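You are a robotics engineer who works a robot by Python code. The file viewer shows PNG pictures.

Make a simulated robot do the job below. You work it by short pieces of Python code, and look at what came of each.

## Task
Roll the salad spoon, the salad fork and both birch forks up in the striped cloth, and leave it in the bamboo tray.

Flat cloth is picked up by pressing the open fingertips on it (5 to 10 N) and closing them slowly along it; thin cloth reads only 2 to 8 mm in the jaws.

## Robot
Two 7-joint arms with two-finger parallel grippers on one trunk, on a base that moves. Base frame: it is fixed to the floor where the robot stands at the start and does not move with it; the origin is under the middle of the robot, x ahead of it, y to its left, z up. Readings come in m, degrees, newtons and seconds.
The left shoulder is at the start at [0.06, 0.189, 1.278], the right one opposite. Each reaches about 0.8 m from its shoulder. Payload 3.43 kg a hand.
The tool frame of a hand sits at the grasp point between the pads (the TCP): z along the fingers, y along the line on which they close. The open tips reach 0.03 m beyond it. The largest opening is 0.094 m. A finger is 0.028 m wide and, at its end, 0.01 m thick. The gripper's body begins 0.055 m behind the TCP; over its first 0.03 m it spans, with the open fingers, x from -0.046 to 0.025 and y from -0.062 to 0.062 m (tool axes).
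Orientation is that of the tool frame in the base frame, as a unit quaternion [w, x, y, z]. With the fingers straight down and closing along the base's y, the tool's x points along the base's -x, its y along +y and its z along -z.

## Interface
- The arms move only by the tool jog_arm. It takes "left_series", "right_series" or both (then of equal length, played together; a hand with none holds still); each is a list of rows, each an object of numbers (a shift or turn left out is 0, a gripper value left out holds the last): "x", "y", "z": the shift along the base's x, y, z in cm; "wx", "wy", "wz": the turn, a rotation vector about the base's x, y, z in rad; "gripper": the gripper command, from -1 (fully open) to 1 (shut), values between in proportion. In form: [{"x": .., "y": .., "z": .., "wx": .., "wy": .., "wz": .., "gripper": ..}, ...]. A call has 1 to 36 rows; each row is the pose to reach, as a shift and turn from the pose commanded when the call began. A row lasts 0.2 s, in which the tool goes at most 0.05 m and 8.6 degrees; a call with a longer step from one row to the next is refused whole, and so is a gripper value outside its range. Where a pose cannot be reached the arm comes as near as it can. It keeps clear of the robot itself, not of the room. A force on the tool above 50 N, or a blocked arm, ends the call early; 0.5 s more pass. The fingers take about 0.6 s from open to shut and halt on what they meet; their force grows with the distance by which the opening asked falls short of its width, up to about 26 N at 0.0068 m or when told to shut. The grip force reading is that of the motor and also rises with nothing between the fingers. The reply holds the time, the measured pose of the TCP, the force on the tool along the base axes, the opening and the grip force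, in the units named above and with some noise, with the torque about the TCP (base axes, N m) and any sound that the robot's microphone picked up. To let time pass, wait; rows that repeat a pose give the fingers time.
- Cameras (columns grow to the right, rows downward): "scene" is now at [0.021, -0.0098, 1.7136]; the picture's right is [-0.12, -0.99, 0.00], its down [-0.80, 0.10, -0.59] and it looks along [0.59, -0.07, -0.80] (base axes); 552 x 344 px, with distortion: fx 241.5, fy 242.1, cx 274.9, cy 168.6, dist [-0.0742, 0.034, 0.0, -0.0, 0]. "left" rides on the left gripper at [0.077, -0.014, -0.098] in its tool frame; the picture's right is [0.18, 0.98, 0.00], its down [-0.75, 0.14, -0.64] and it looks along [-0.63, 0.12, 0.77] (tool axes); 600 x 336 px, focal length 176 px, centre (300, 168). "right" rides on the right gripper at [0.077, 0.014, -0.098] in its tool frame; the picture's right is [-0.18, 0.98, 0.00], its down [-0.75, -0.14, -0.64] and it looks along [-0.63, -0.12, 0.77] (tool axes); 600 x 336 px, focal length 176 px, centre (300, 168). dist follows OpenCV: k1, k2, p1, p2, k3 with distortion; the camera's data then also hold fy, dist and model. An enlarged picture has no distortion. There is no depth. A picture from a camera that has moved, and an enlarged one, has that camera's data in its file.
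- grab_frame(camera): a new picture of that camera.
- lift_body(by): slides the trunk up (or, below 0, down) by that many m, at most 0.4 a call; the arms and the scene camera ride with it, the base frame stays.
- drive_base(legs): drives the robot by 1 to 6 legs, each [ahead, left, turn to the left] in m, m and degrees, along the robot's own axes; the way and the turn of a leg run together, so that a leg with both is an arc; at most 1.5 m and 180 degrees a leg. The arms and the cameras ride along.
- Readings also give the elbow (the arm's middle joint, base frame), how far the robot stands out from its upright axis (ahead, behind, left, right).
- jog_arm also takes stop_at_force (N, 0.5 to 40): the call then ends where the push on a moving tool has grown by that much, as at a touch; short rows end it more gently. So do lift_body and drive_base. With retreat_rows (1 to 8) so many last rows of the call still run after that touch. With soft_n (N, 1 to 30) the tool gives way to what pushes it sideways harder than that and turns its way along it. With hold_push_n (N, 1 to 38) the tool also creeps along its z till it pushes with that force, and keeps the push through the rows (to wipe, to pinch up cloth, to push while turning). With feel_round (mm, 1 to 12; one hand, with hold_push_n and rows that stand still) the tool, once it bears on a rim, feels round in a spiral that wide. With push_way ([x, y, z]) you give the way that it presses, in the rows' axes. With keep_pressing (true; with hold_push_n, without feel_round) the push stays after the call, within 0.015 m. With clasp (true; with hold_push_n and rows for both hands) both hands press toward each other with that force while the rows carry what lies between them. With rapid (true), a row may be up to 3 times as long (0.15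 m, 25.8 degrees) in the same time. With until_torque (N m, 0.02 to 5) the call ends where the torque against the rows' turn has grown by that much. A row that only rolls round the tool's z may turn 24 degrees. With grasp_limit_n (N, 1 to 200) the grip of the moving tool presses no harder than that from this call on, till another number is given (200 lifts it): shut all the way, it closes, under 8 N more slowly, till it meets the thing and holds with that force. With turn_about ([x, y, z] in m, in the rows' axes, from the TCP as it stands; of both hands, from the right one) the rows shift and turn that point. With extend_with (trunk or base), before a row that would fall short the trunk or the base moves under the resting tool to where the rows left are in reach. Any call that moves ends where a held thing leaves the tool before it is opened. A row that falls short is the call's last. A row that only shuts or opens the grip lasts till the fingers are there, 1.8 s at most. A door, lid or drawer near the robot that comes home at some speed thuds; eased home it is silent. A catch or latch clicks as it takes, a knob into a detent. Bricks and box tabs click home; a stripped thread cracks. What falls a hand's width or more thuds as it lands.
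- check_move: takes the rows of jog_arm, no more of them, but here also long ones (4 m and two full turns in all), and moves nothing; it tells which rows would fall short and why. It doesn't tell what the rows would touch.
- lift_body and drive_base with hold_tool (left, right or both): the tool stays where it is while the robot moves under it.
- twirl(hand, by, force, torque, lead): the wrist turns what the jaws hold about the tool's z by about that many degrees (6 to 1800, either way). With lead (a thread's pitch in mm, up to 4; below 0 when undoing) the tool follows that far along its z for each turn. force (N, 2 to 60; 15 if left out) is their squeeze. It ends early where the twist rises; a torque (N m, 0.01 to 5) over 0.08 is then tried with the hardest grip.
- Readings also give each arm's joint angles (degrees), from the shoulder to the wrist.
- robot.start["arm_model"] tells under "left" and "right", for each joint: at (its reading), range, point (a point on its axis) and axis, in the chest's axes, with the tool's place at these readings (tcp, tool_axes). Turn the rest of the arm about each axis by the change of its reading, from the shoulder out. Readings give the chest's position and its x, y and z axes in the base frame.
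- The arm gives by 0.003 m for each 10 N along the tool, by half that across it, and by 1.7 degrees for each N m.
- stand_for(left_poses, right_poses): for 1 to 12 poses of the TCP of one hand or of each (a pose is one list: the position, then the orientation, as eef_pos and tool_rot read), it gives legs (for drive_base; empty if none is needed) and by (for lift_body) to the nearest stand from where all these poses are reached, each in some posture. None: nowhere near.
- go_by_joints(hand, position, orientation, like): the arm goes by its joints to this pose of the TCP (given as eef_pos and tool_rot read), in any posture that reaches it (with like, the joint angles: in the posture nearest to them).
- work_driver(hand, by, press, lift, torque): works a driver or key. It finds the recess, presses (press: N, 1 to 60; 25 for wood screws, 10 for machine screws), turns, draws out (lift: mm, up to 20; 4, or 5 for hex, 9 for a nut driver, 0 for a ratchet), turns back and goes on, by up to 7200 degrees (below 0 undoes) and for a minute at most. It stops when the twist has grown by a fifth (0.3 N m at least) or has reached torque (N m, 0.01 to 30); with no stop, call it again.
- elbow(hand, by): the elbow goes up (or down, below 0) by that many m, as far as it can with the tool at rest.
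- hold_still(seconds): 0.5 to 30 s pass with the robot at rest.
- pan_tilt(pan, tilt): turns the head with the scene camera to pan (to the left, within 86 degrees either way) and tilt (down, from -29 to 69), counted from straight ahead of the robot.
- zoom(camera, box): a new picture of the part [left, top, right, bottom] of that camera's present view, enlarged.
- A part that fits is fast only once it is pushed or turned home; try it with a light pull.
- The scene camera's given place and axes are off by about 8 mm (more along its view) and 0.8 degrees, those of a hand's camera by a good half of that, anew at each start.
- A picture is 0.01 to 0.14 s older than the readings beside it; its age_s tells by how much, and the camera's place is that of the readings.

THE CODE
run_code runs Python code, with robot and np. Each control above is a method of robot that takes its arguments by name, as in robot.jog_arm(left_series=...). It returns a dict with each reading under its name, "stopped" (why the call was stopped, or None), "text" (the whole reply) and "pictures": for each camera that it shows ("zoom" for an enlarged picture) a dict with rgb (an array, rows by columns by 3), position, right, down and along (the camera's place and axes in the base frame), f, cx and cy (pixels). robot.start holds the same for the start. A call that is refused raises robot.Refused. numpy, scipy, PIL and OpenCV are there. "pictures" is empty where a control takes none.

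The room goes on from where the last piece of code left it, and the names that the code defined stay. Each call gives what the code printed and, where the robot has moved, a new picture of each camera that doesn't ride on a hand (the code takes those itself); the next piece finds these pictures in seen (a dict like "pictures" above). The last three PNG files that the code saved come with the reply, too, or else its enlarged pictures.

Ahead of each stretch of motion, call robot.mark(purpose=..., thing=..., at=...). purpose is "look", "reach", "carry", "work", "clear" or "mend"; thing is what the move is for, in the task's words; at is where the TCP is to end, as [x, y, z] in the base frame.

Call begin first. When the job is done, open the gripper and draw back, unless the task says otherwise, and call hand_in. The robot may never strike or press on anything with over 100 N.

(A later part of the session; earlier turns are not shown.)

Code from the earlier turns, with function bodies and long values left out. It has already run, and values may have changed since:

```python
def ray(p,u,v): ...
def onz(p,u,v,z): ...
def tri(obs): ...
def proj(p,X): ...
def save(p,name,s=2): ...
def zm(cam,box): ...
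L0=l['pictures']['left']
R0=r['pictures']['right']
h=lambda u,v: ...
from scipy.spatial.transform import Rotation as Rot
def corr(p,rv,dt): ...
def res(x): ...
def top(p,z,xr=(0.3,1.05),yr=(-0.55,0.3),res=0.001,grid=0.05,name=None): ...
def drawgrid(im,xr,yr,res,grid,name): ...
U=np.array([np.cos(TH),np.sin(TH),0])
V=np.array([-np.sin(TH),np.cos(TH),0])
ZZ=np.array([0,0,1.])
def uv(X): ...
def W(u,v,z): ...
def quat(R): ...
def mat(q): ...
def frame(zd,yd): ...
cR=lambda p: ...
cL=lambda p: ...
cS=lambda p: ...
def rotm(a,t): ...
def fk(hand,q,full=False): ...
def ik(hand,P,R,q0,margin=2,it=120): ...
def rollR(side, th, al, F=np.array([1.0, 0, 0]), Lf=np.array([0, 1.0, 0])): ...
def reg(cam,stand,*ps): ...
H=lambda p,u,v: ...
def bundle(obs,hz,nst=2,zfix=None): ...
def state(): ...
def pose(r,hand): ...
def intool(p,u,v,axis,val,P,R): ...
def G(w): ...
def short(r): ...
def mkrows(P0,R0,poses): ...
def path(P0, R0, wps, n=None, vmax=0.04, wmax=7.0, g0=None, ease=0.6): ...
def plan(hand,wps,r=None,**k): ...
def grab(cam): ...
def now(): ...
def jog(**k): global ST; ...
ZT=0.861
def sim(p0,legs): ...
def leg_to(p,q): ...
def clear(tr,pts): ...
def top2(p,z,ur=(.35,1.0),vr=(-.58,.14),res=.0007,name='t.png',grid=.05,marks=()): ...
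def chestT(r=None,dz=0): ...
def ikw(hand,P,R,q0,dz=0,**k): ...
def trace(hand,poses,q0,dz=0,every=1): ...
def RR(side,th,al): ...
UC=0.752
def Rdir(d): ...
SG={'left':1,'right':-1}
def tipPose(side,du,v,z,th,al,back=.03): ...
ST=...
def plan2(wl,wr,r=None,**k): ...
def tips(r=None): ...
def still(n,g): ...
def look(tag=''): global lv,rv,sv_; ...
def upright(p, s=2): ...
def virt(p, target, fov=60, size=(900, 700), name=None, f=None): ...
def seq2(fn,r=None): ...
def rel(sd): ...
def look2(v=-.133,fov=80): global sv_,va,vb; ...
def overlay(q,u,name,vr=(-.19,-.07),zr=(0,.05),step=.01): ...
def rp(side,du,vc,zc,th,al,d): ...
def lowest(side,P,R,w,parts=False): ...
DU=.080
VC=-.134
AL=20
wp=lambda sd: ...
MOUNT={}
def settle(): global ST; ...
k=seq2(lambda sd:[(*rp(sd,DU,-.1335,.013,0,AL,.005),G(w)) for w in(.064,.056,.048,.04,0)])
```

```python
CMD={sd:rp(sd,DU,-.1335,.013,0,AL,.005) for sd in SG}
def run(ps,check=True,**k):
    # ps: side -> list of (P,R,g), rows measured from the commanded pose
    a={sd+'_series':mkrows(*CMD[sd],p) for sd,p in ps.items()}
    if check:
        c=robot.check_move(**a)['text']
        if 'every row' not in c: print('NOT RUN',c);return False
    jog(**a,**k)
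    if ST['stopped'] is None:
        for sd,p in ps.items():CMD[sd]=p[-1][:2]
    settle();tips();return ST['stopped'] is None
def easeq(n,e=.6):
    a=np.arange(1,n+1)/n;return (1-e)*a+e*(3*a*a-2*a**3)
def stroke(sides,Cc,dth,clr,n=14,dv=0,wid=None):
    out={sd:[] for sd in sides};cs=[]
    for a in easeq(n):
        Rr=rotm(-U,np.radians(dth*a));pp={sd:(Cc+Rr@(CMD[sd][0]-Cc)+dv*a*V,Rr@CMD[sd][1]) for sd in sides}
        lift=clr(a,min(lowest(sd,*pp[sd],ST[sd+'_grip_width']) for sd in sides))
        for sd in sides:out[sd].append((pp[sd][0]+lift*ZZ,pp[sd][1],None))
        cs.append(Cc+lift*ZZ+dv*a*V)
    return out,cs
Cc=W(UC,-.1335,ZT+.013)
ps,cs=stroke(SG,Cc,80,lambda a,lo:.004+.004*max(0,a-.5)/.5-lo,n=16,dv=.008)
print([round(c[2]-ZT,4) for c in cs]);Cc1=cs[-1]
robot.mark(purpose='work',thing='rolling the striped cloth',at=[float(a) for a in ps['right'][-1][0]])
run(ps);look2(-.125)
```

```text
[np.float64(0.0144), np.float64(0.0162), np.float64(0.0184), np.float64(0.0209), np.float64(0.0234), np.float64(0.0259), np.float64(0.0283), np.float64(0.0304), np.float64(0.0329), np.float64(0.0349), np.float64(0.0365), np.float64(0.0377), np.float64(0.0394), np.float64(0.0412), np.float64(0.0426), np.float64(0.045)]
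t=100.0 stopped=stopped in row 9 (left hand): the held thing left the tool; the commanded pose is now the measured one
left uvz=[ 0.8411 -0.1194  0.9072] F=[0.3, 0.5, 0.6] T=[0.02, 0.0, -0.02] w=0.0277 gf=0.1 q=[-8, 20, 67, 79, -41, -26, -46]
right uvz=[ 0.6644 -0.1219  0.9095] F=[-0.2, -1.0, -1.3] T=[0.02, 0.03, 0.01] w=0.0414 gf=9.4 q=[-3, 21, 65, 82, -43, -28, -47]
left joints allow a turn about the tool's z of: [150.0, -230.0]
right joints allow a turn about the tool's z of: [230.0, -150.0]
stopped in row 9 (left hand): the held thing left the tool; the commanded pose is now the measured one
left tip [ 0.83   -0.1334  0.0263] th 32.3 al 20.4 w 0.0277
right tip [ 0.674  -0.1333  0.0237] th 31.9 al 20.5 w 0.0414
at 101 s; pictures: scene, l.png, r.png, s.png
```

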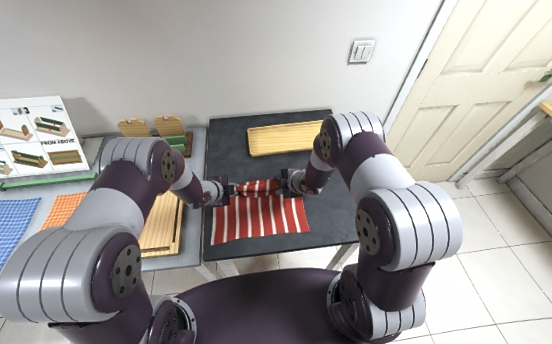

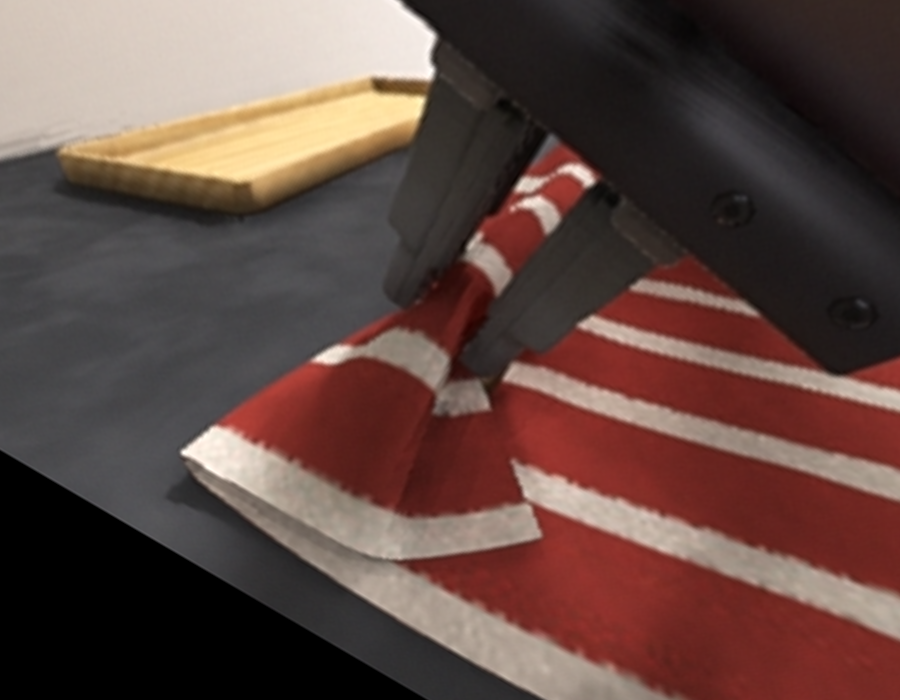

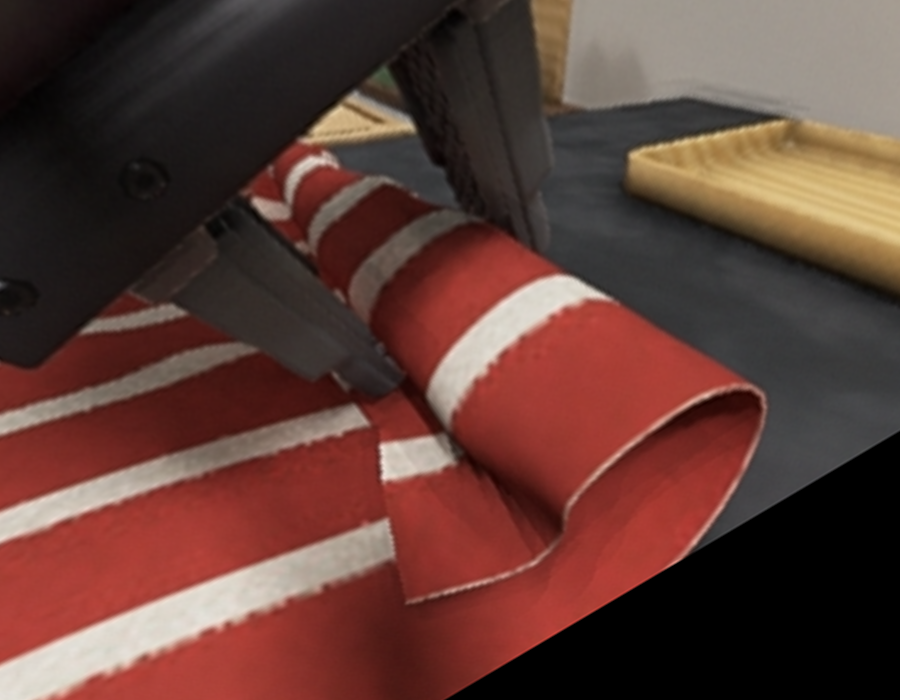

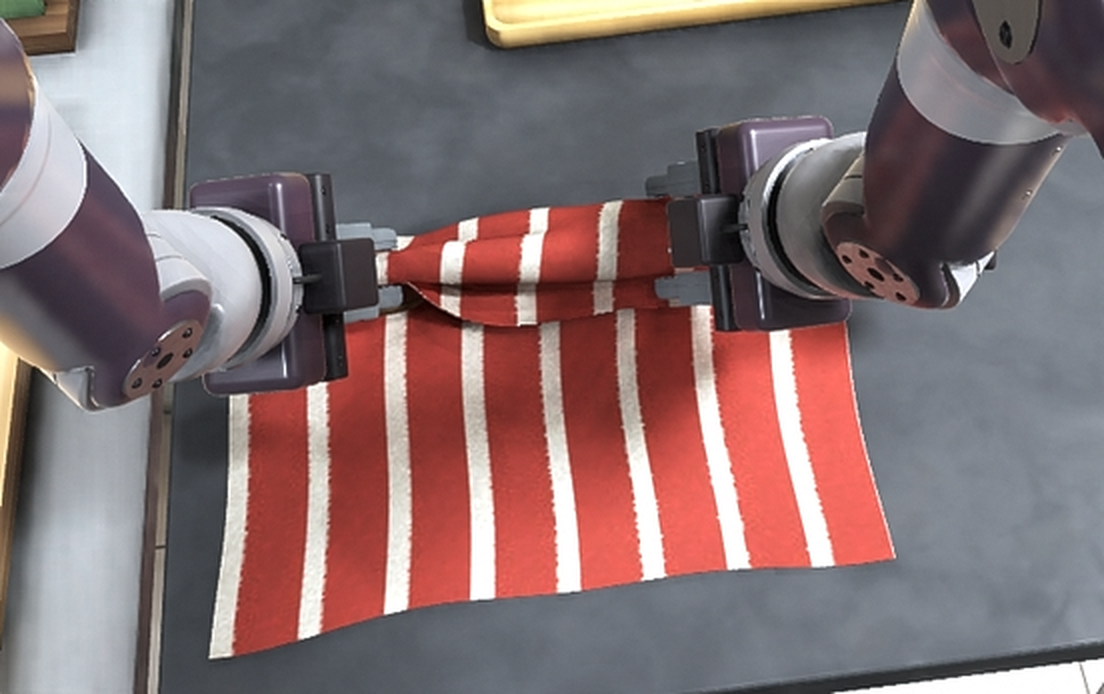

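```python
CMD={sd:pose(ST,sd) for sd in SG}
save(zm('scene',[215,170,275,210]),'s.png')
a=virt(cL(zm('left',[200,90,380,230])),W(.84,-.125,ZT+.015),45,name='l.png');overlay(a,.84,'a.png')
```

```text
at 101 s; pictures: s.png, l.png, a.png
```

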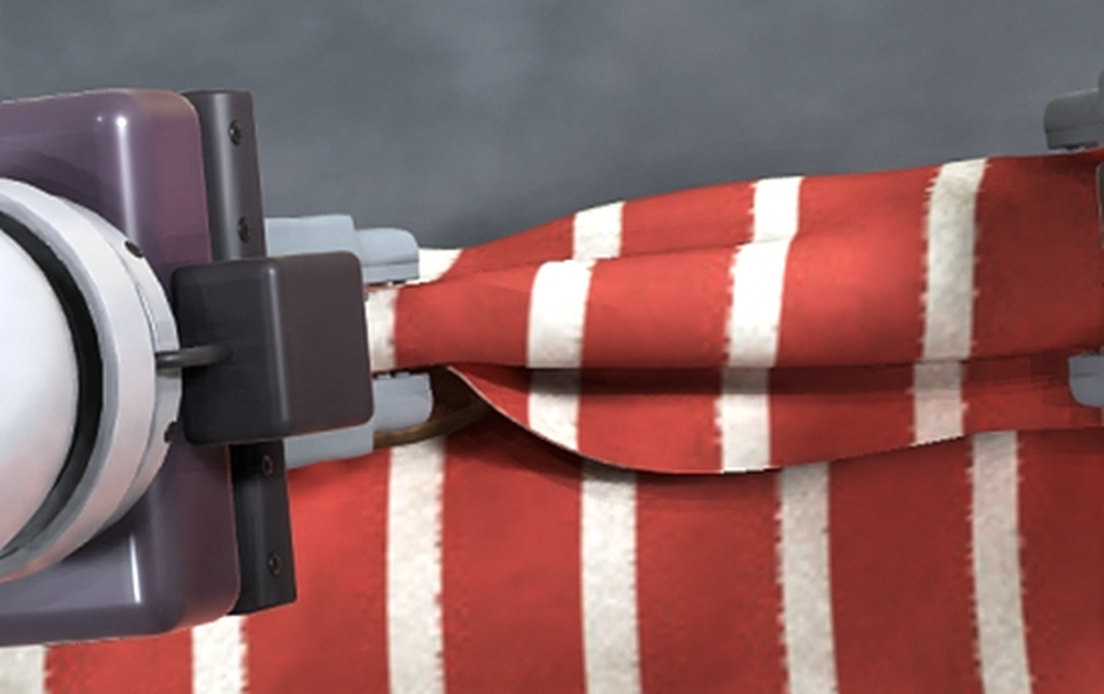

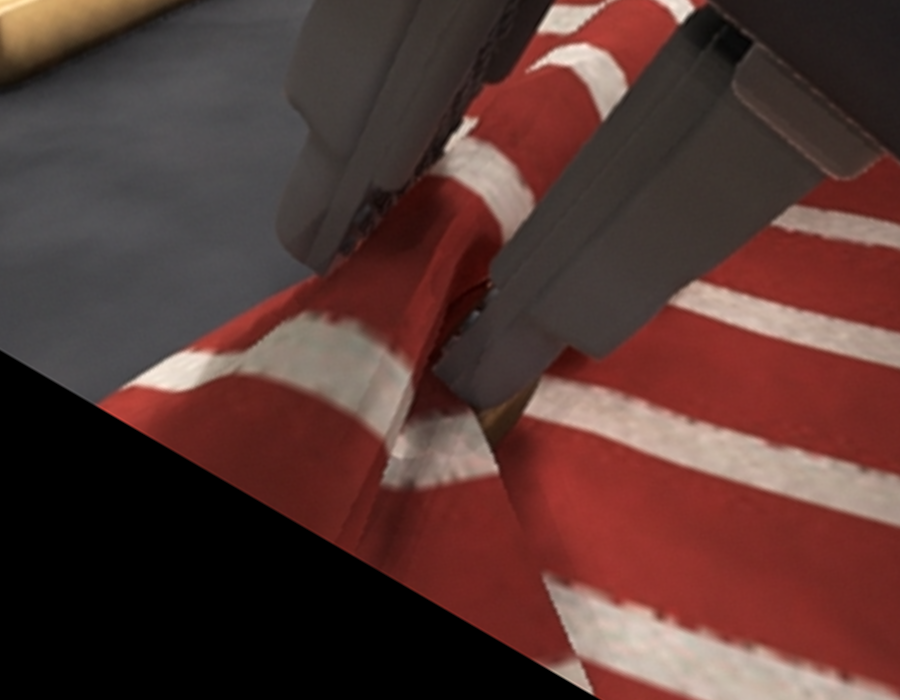

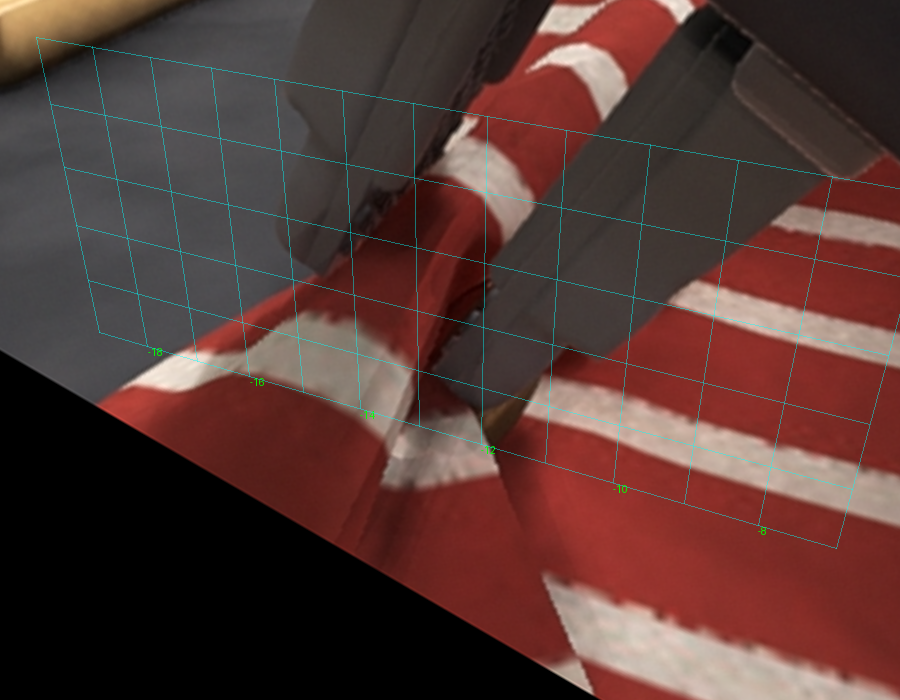

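```python
def npose(side,du,nv,nz,th,al,w):
    t=np.radians(th);return (*tipPose(side,du,nv-w/2*np.cos(t),nz+w/2*np.sin(t),th,al),G(w))
robot.mark(purpose='mend',thing='salad spoon inside the cloth',at=[float(a) for a in npose('left',.079,-.107,.006,0,16,.064)[0]])
wps=[npose('left',.079,*a) for a in[(-.116,.022,22,19,.04),(-.108,.021,10,17,.056),(-.106,.015,2,16,.065),(-.106,.007,0,16,.065)]]
ps=path(*CMD['left'],wps,g0=G(.028),n=10);ps.append(ps[-1])
run({'left':ps});look()
```

```text
t=103.4 stopped=None
left uvz=[ 0.8398 -0.1374  0.8932] F=[-0.9, 0.3, 2.0] T=[0.09, -0.01, -0.03] w=0.0649 gf=0.0 q=[-8, 64, -4, 97, -142, -27, 63]
right uvz=[ 0.6627 -0.1203  0.9092] F=[0.2, -0.3, -0.5] T=[-0.01, 0.07, 0.02] w=0.0421 gf=9.0 q=[-3, 21, 65, 82, -43, -28, -47]
left joints allow a turn about the tool's z of: [230.0, -110.0]
left tip [ 0.8297 -0.1392  0.0063] th 0.1 al 15.9 w 0.0649
right tip [ 0.6739 -0.1333  0.0236] th 31.9 al 20.5 w 0.0421
at 105 s; pictures: scene, l.png, r.png, s.png
```

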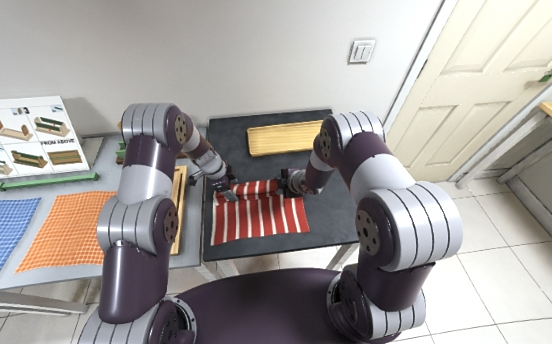

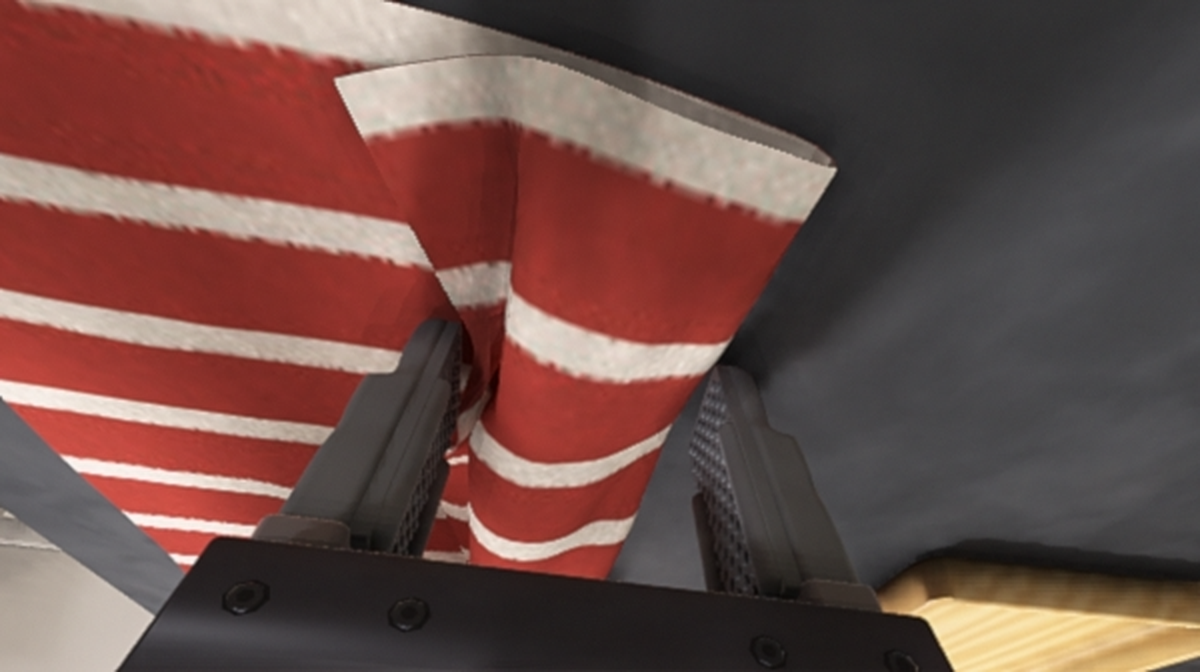

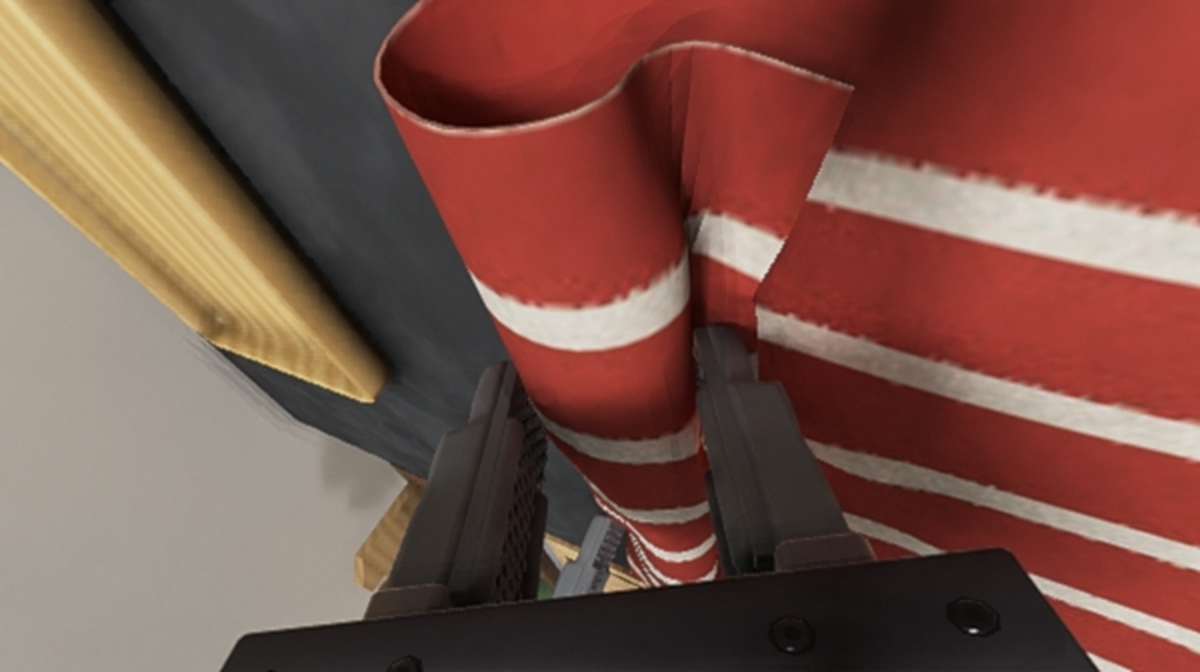

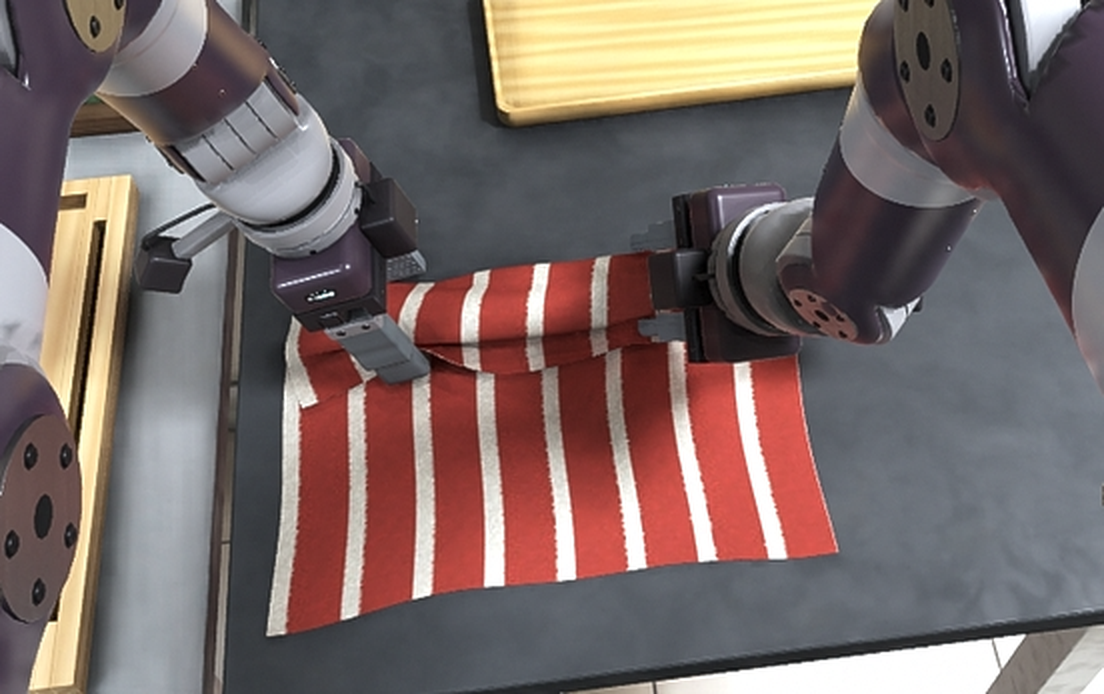

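```python
P,R=CMD['left']
ps=[(P+V*dv,R,G(w)) for dv,w in[(0,.065),(.0015,.058),(.003,.052),(.0045,.046),(.0045,.038),(.0045,0),(.0045,0)]]
run({'left':ps},hold_push_n=3,push_way=[0,0,-1],grasp_limit_n=15);look()
```

```text
t=106.7 stopped=None
left uvz=[ 0.8398 -0.1317  0.8943] F=[0.1, 0.5, 3.6] T=[0.12, 0.08, 0.03] w=0.0439 gf=15.1 q=[-8, 63, -4, 98, -141, -26, 62]
right uvz=[ 0.6627 -0.1204  0.9092] F=[-1.1, -0.1, -1.3] T=[0.01, -0.01, -0.02] w=0.0421 gf=10.1 q=[-3, 21, 65, 82, -43, -28, -47]
left joints allow a turn about the tool's z of: [240.0, -110.0]
left tip [ 0.8321 -0.1353  0.0051] th 0.1 al 15.9 w 0.0439
right tip [ 0.6739 -0.1333  0.0238] th 31.9 al 20.5 w 0.0421
at 107 s; pictures: scene, l.png, r.png, s.png
```

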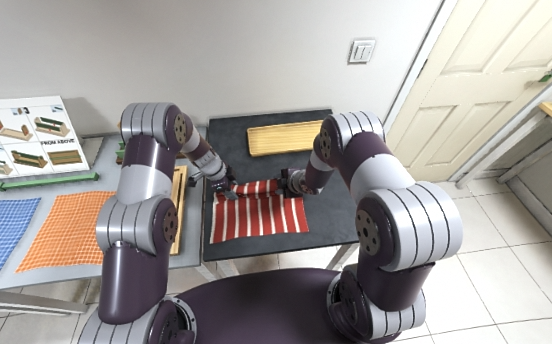

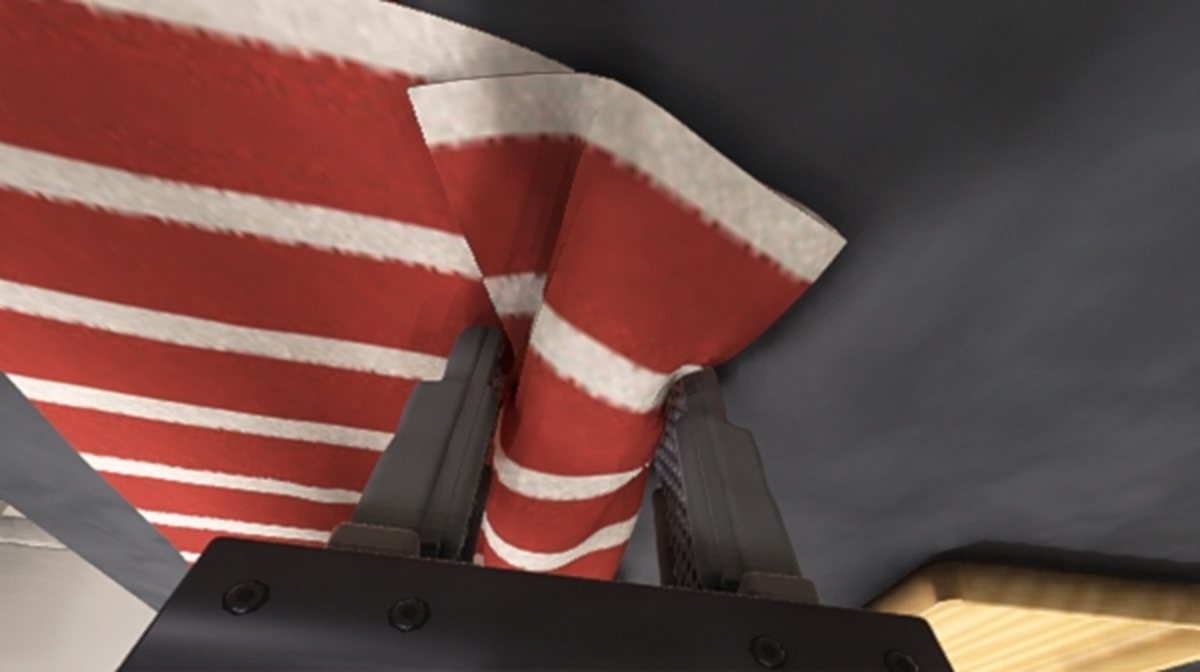

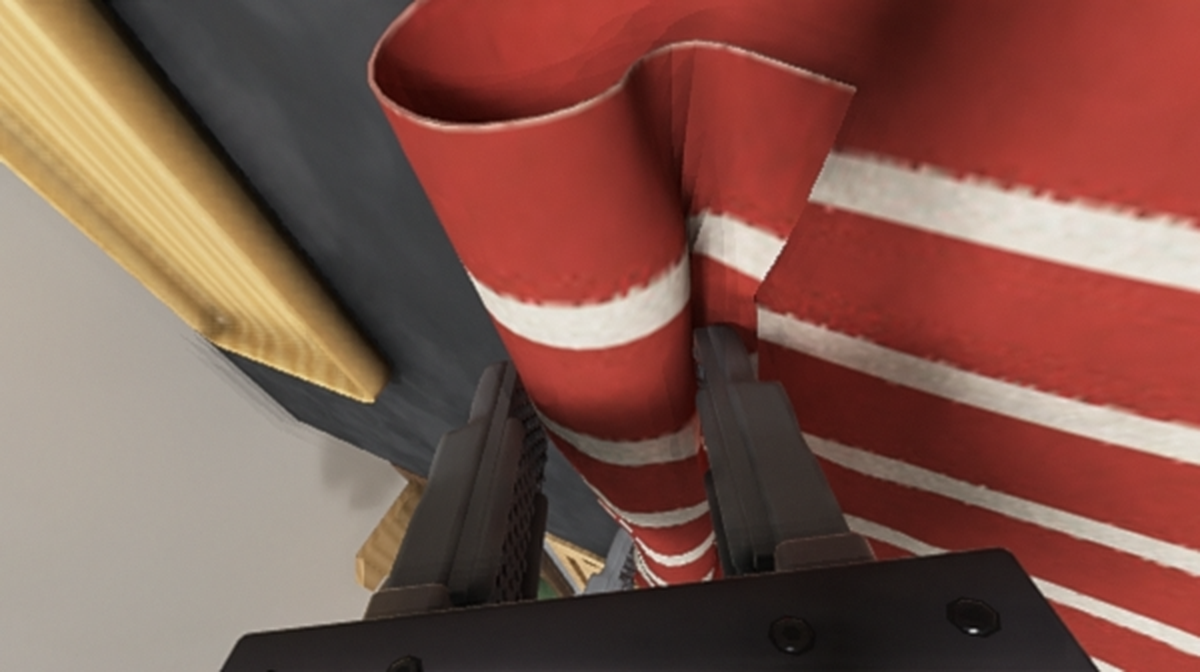

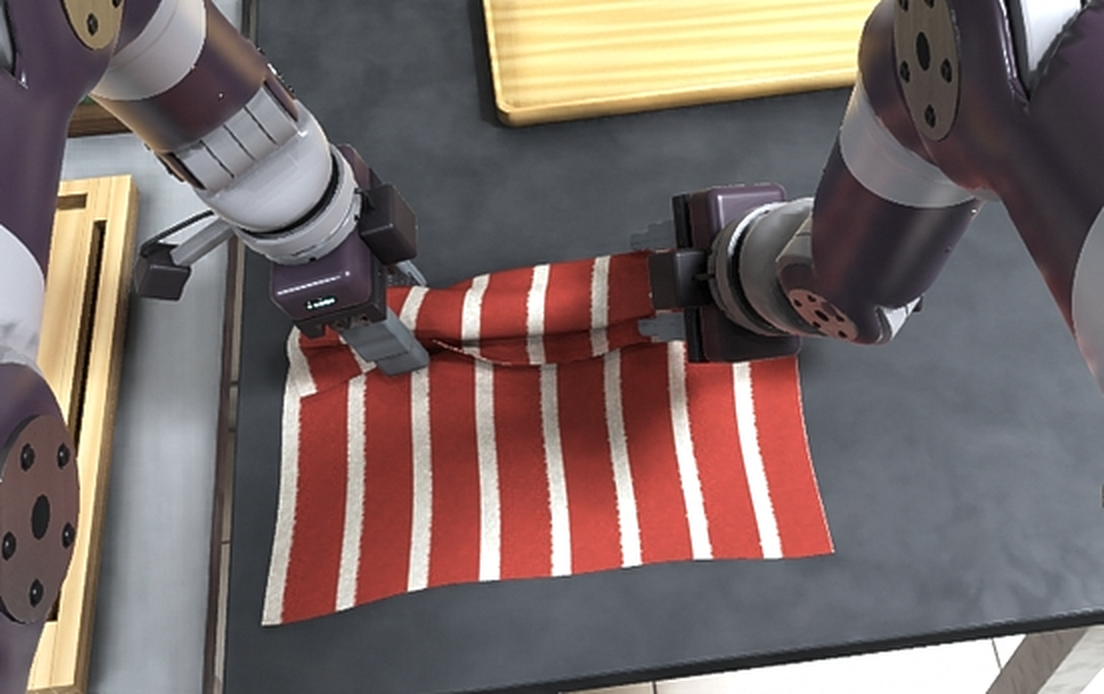

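```python
P,R=pose(ST,'left');CMD['left']=(P-.001*ZZ,R)
def zfor(side,du,v,th,al,w,clr):
    return .05+clr-lowest(side,*tipPose(side,du,v,.05,th,al),w)
ps={'left':[],'right':[]}
for a in easeq(18,.5):
    th=80*a;v=-.1353+.003*a;clr=.003+.002*min(1,th/32)+.003*max(0,th-40)/40
    ps['left'].append((*tipPose('left',.080,v,zfor('left',.08,v,th,16,.044,clr),th,16),None))
    if th<=32:ps['right'].append((*CMD['right'],None))
    else:ps['right'].append((*tipPose('right',.078,v+.0007,max(.0238,zfor('left',.08,v,th,16,.044,clr)),th,20.4),None))
robot.mark(purpose='work',thing='rolling the striped cloth',at=[float(a) for a in ps['right'][-1][0]])
run(ps);look2(-.13)
```

```text
t=110.8 stopped=stopped in row 18 (right hand): the held thing left the tool; the commanded pose is now the measured one
left uvz=[ 0.84   -0.1011  0.9084] F=[0.5, 0.2, -0.1] T=[0.03, 0.05, 0.0] w=0.0177 gf=14.9 q=[-15, 34, 84, 69, -2, -84, -87]
right uvz=[ 0.6631 -0.1055  0.9085] F=[-0.6, -0.7, -0.7] T=[0.04, -0.01, -0.01] w=0.0264 gf=0.5 q=[-5, 35, 84, 70, -14, -86, -88]
left joints allow a turn about the tool's z of: [80.0, -250.0]
right joints allow a turn about the tool's z of: [260.0, -80.0]
stopped in row 18 (right hand): the held thing left the tool; the commanded pose is now the measured one
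left tip [ 0.8309 -0.1276  0.0412] th 76.5 al 15.8 w 0.0177
right tip [ 0.6751 -0.1314  0.0423] th 77.0 al 20.2 w 0.0264
at 112 s; pictures: scene, l.png, r.png, s.png
```

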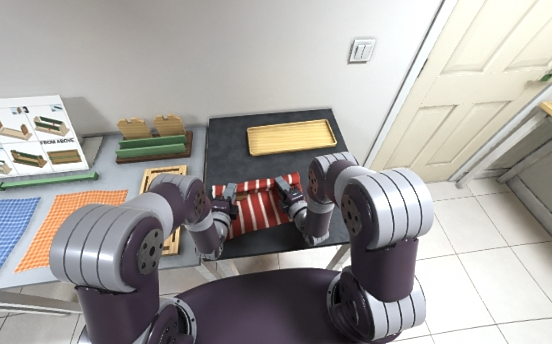

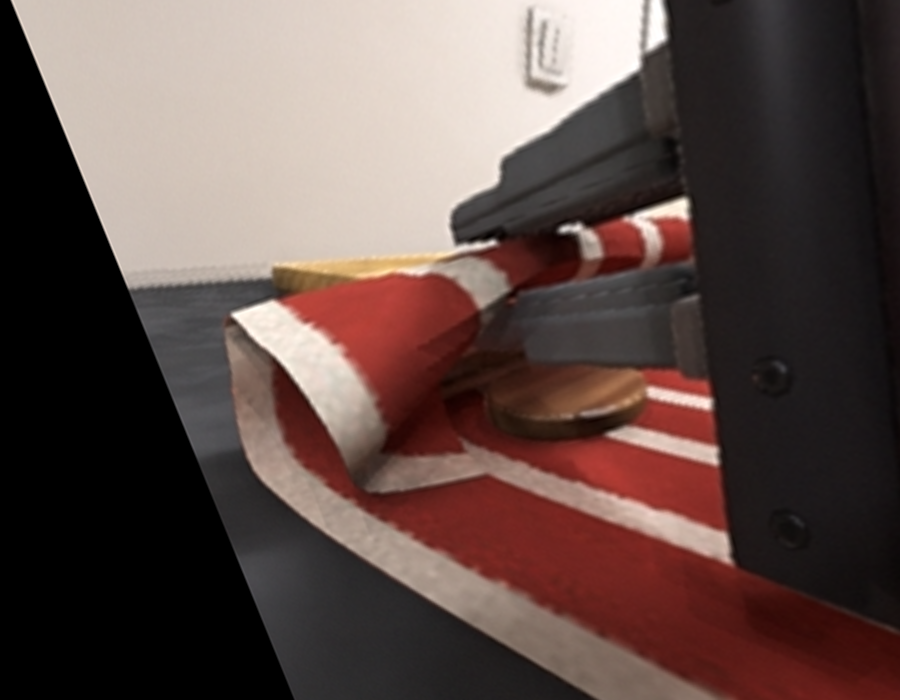

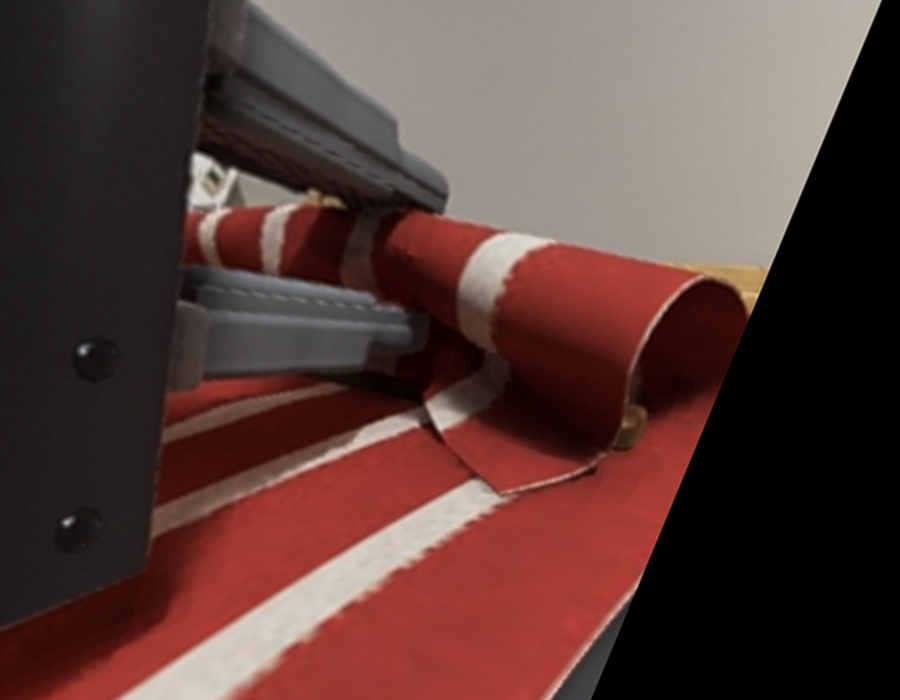

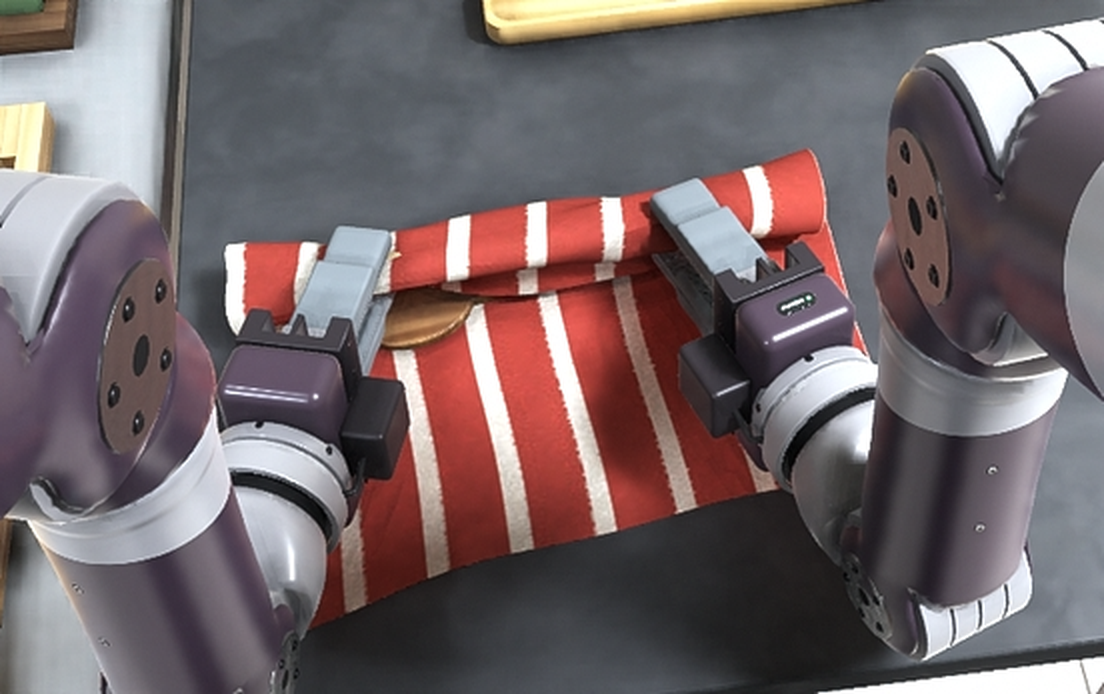

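```python
CMD={sd:pose(ST,sd) for sd in SG}
s20=zm('scene',[215,165,315,220]);save(s20,'s.png')
l20=zm('left',[130,0,370,230]);r20=zm('right',[230,0,470,230])
a=virt(cL(l20),W(.83,-.12,ZT+.02),55,size=(1100,700),name='l.png');b=virt(cR(r20),W(.655,-.14,ZT+.02),65,size=(1100,700),name='r.png')
```

```text
at 112 s; pictures: s.png, l.png, r.png
```

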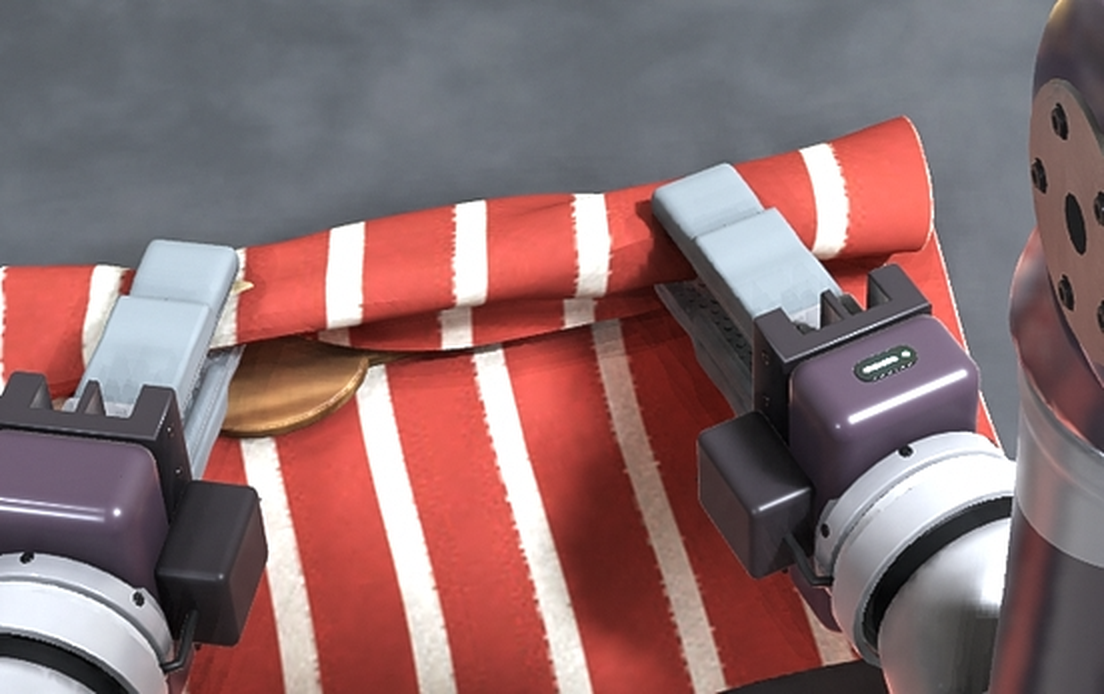

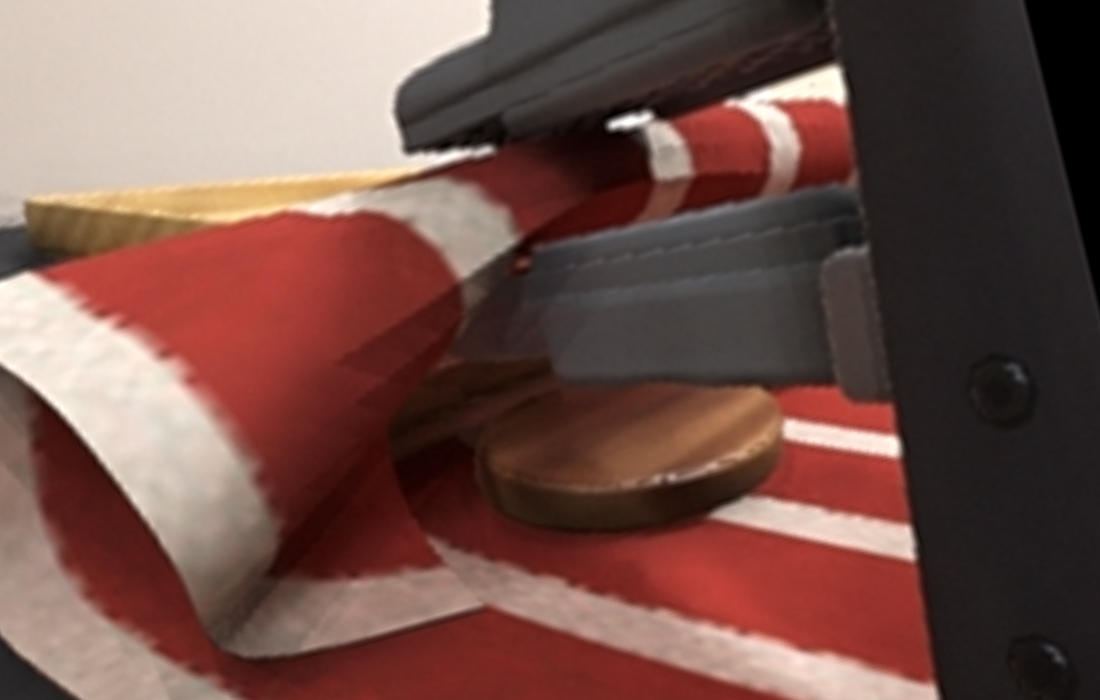

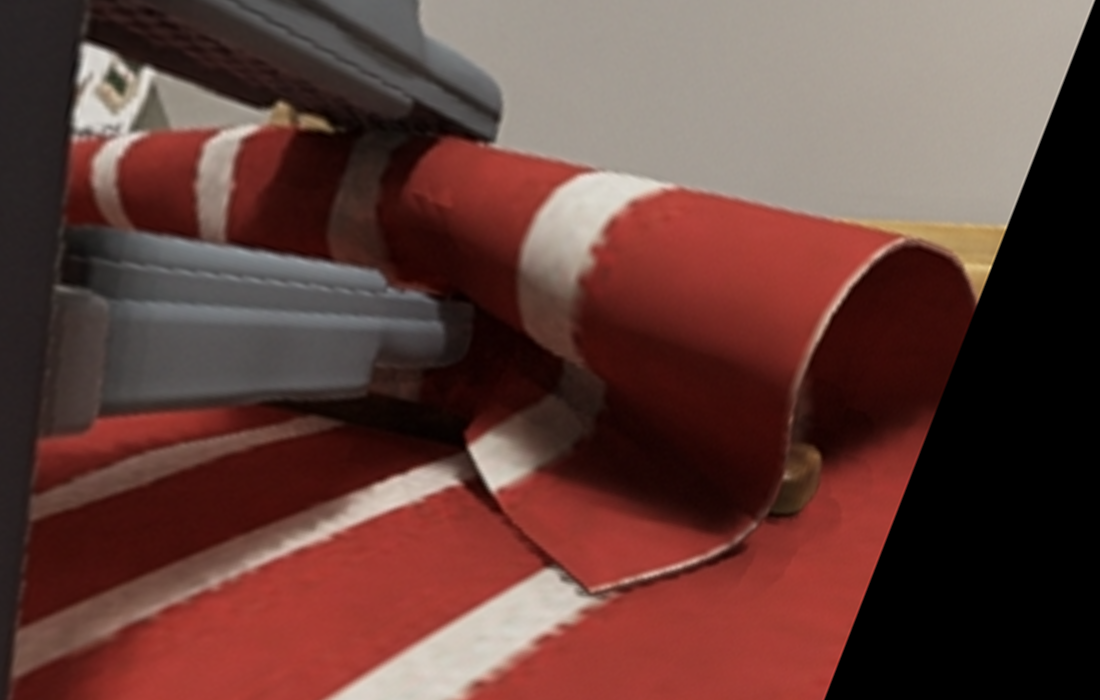

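```python
s21=zm('scene',[195,150,325,255]);top2(cS(s21),ZT+.004,ur=(.55,.95),vr=(-.22,.1),res=.0005,name='t.png',grid=.02);
print('bowl',[uv(onz(cS(s20),*h(*p),ZT+.01))[:2] for p in[(366,362),(260,425),(222,415)]],[uv(onz(a,*p,ZT+.01))[:2] for p in[(478,455),(600,490),(780,420)]])
print('handle end',uv(onz(b,805,452,ZT+.009)),'piece',[uv(onz(a,*p,ZT+.009)) for p in[(395,430),(540,380)]],[uv(onz(a,*p,ZT+.017)) for p in[(395,430),(540,380)]])
save(grab('left'),'l.png');save(grab('right'),'r.png')
```

```text
bowl [array([ 0.7852, -0.1132]), array([ 0.8201, -0.094 ]), array([ 0.832, -0.099])] [array([ 0.8503, -0.1155]), array([ 0.8502, -0.0952]), array([ 0.8102, -0.0922])]
handle end [ 0.613  -0.1505  0.87  ] piece [array([ 0.8479, -0.1346,  0.87  ]), array([ 0.8127, -0.1367,  0.87  ])] [array([ 0.8647, -0.1155,  0.878 ]), array([ 0.8355, -0.1173,  0.878 ])]
at 112 s; pictures: t.png, l.png, r.png
```

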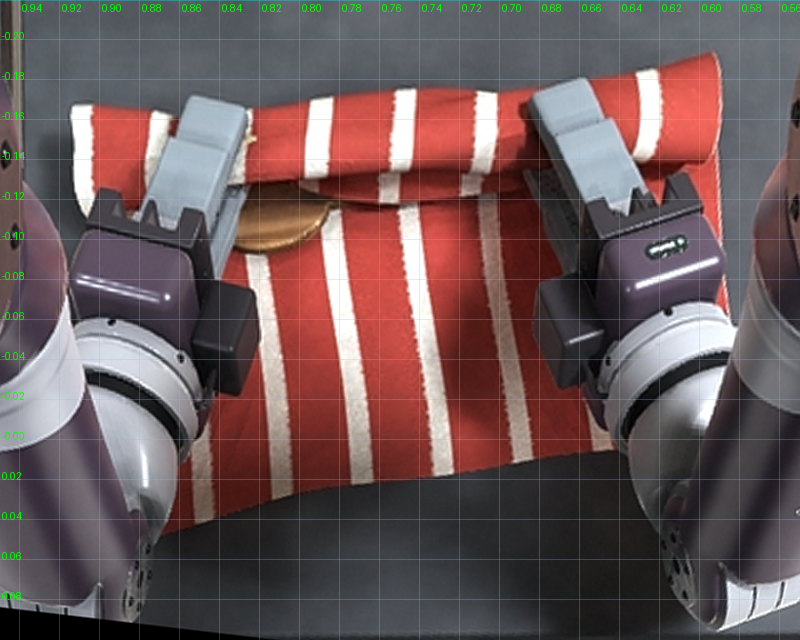

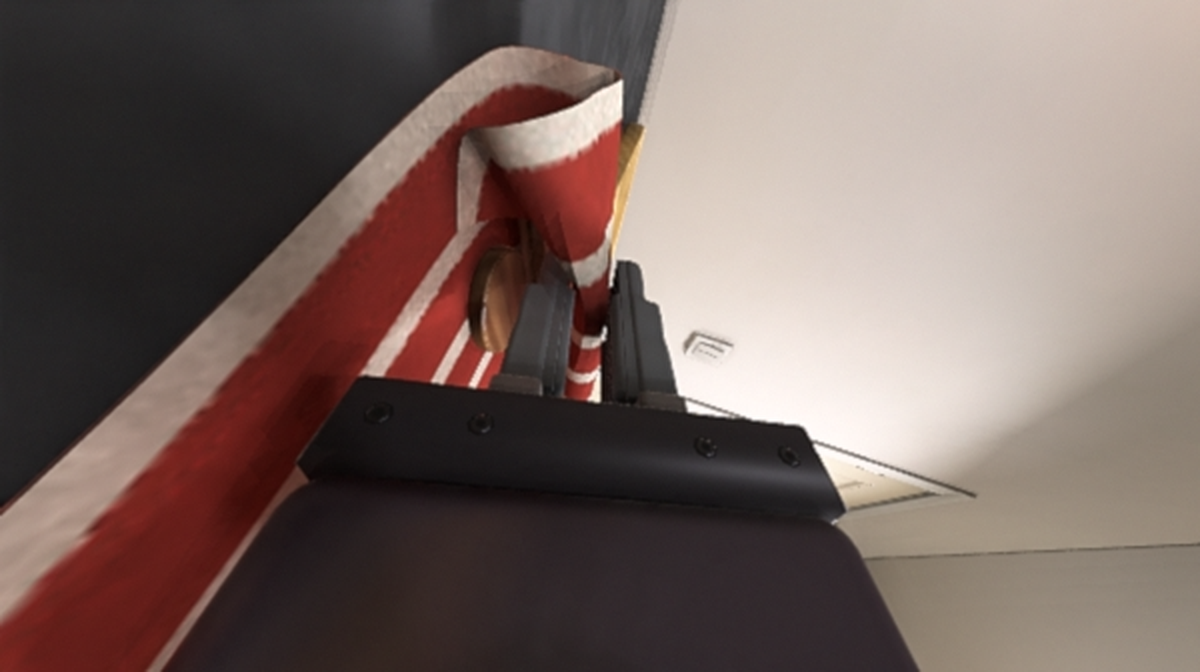

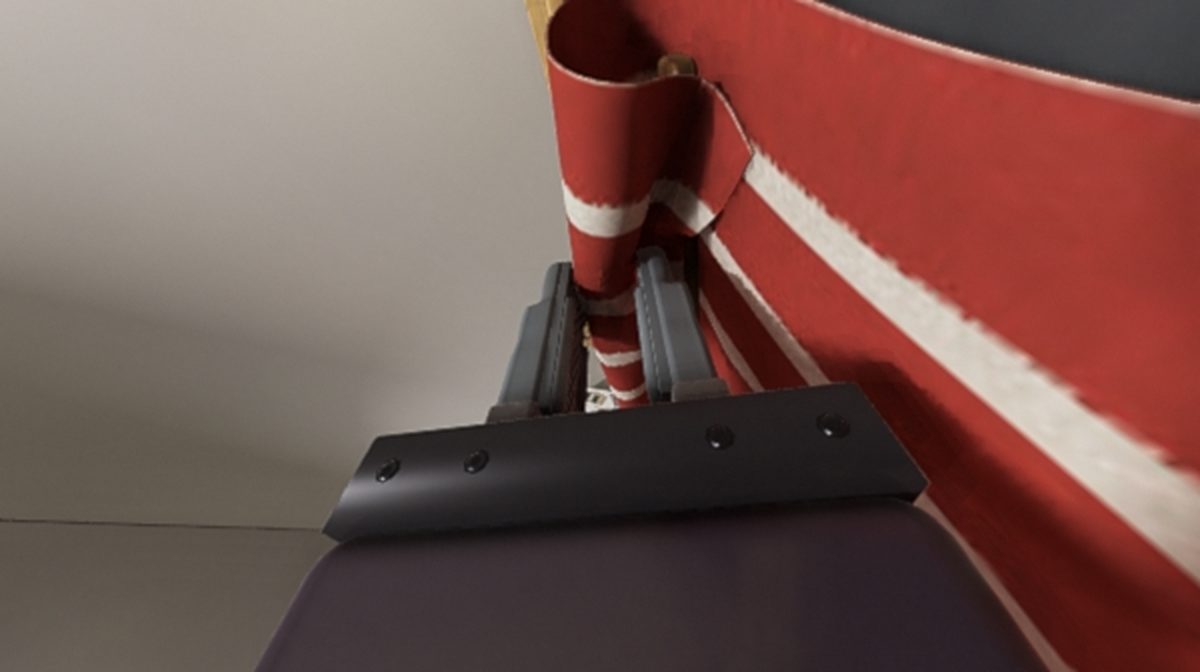

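```python
b=virt(cR(r20),W(.64,-.135,ZT+.03),55,size=(1100,700));overlay(b,.630,'r.png',vr=(-.18,-.09),zr=(0,.06))
a=virt(cL(l20),W(.865,-.13,ZT+.025),55,size=(1100,700));overlay(a,.868,'l.png',vr=(-.18,-.09),zr=(0,.06))
save(zm('right',[300,0,400,70]),'a.png')
```

```text
at 112 s; pictures: r.png, l.png, a.png
```

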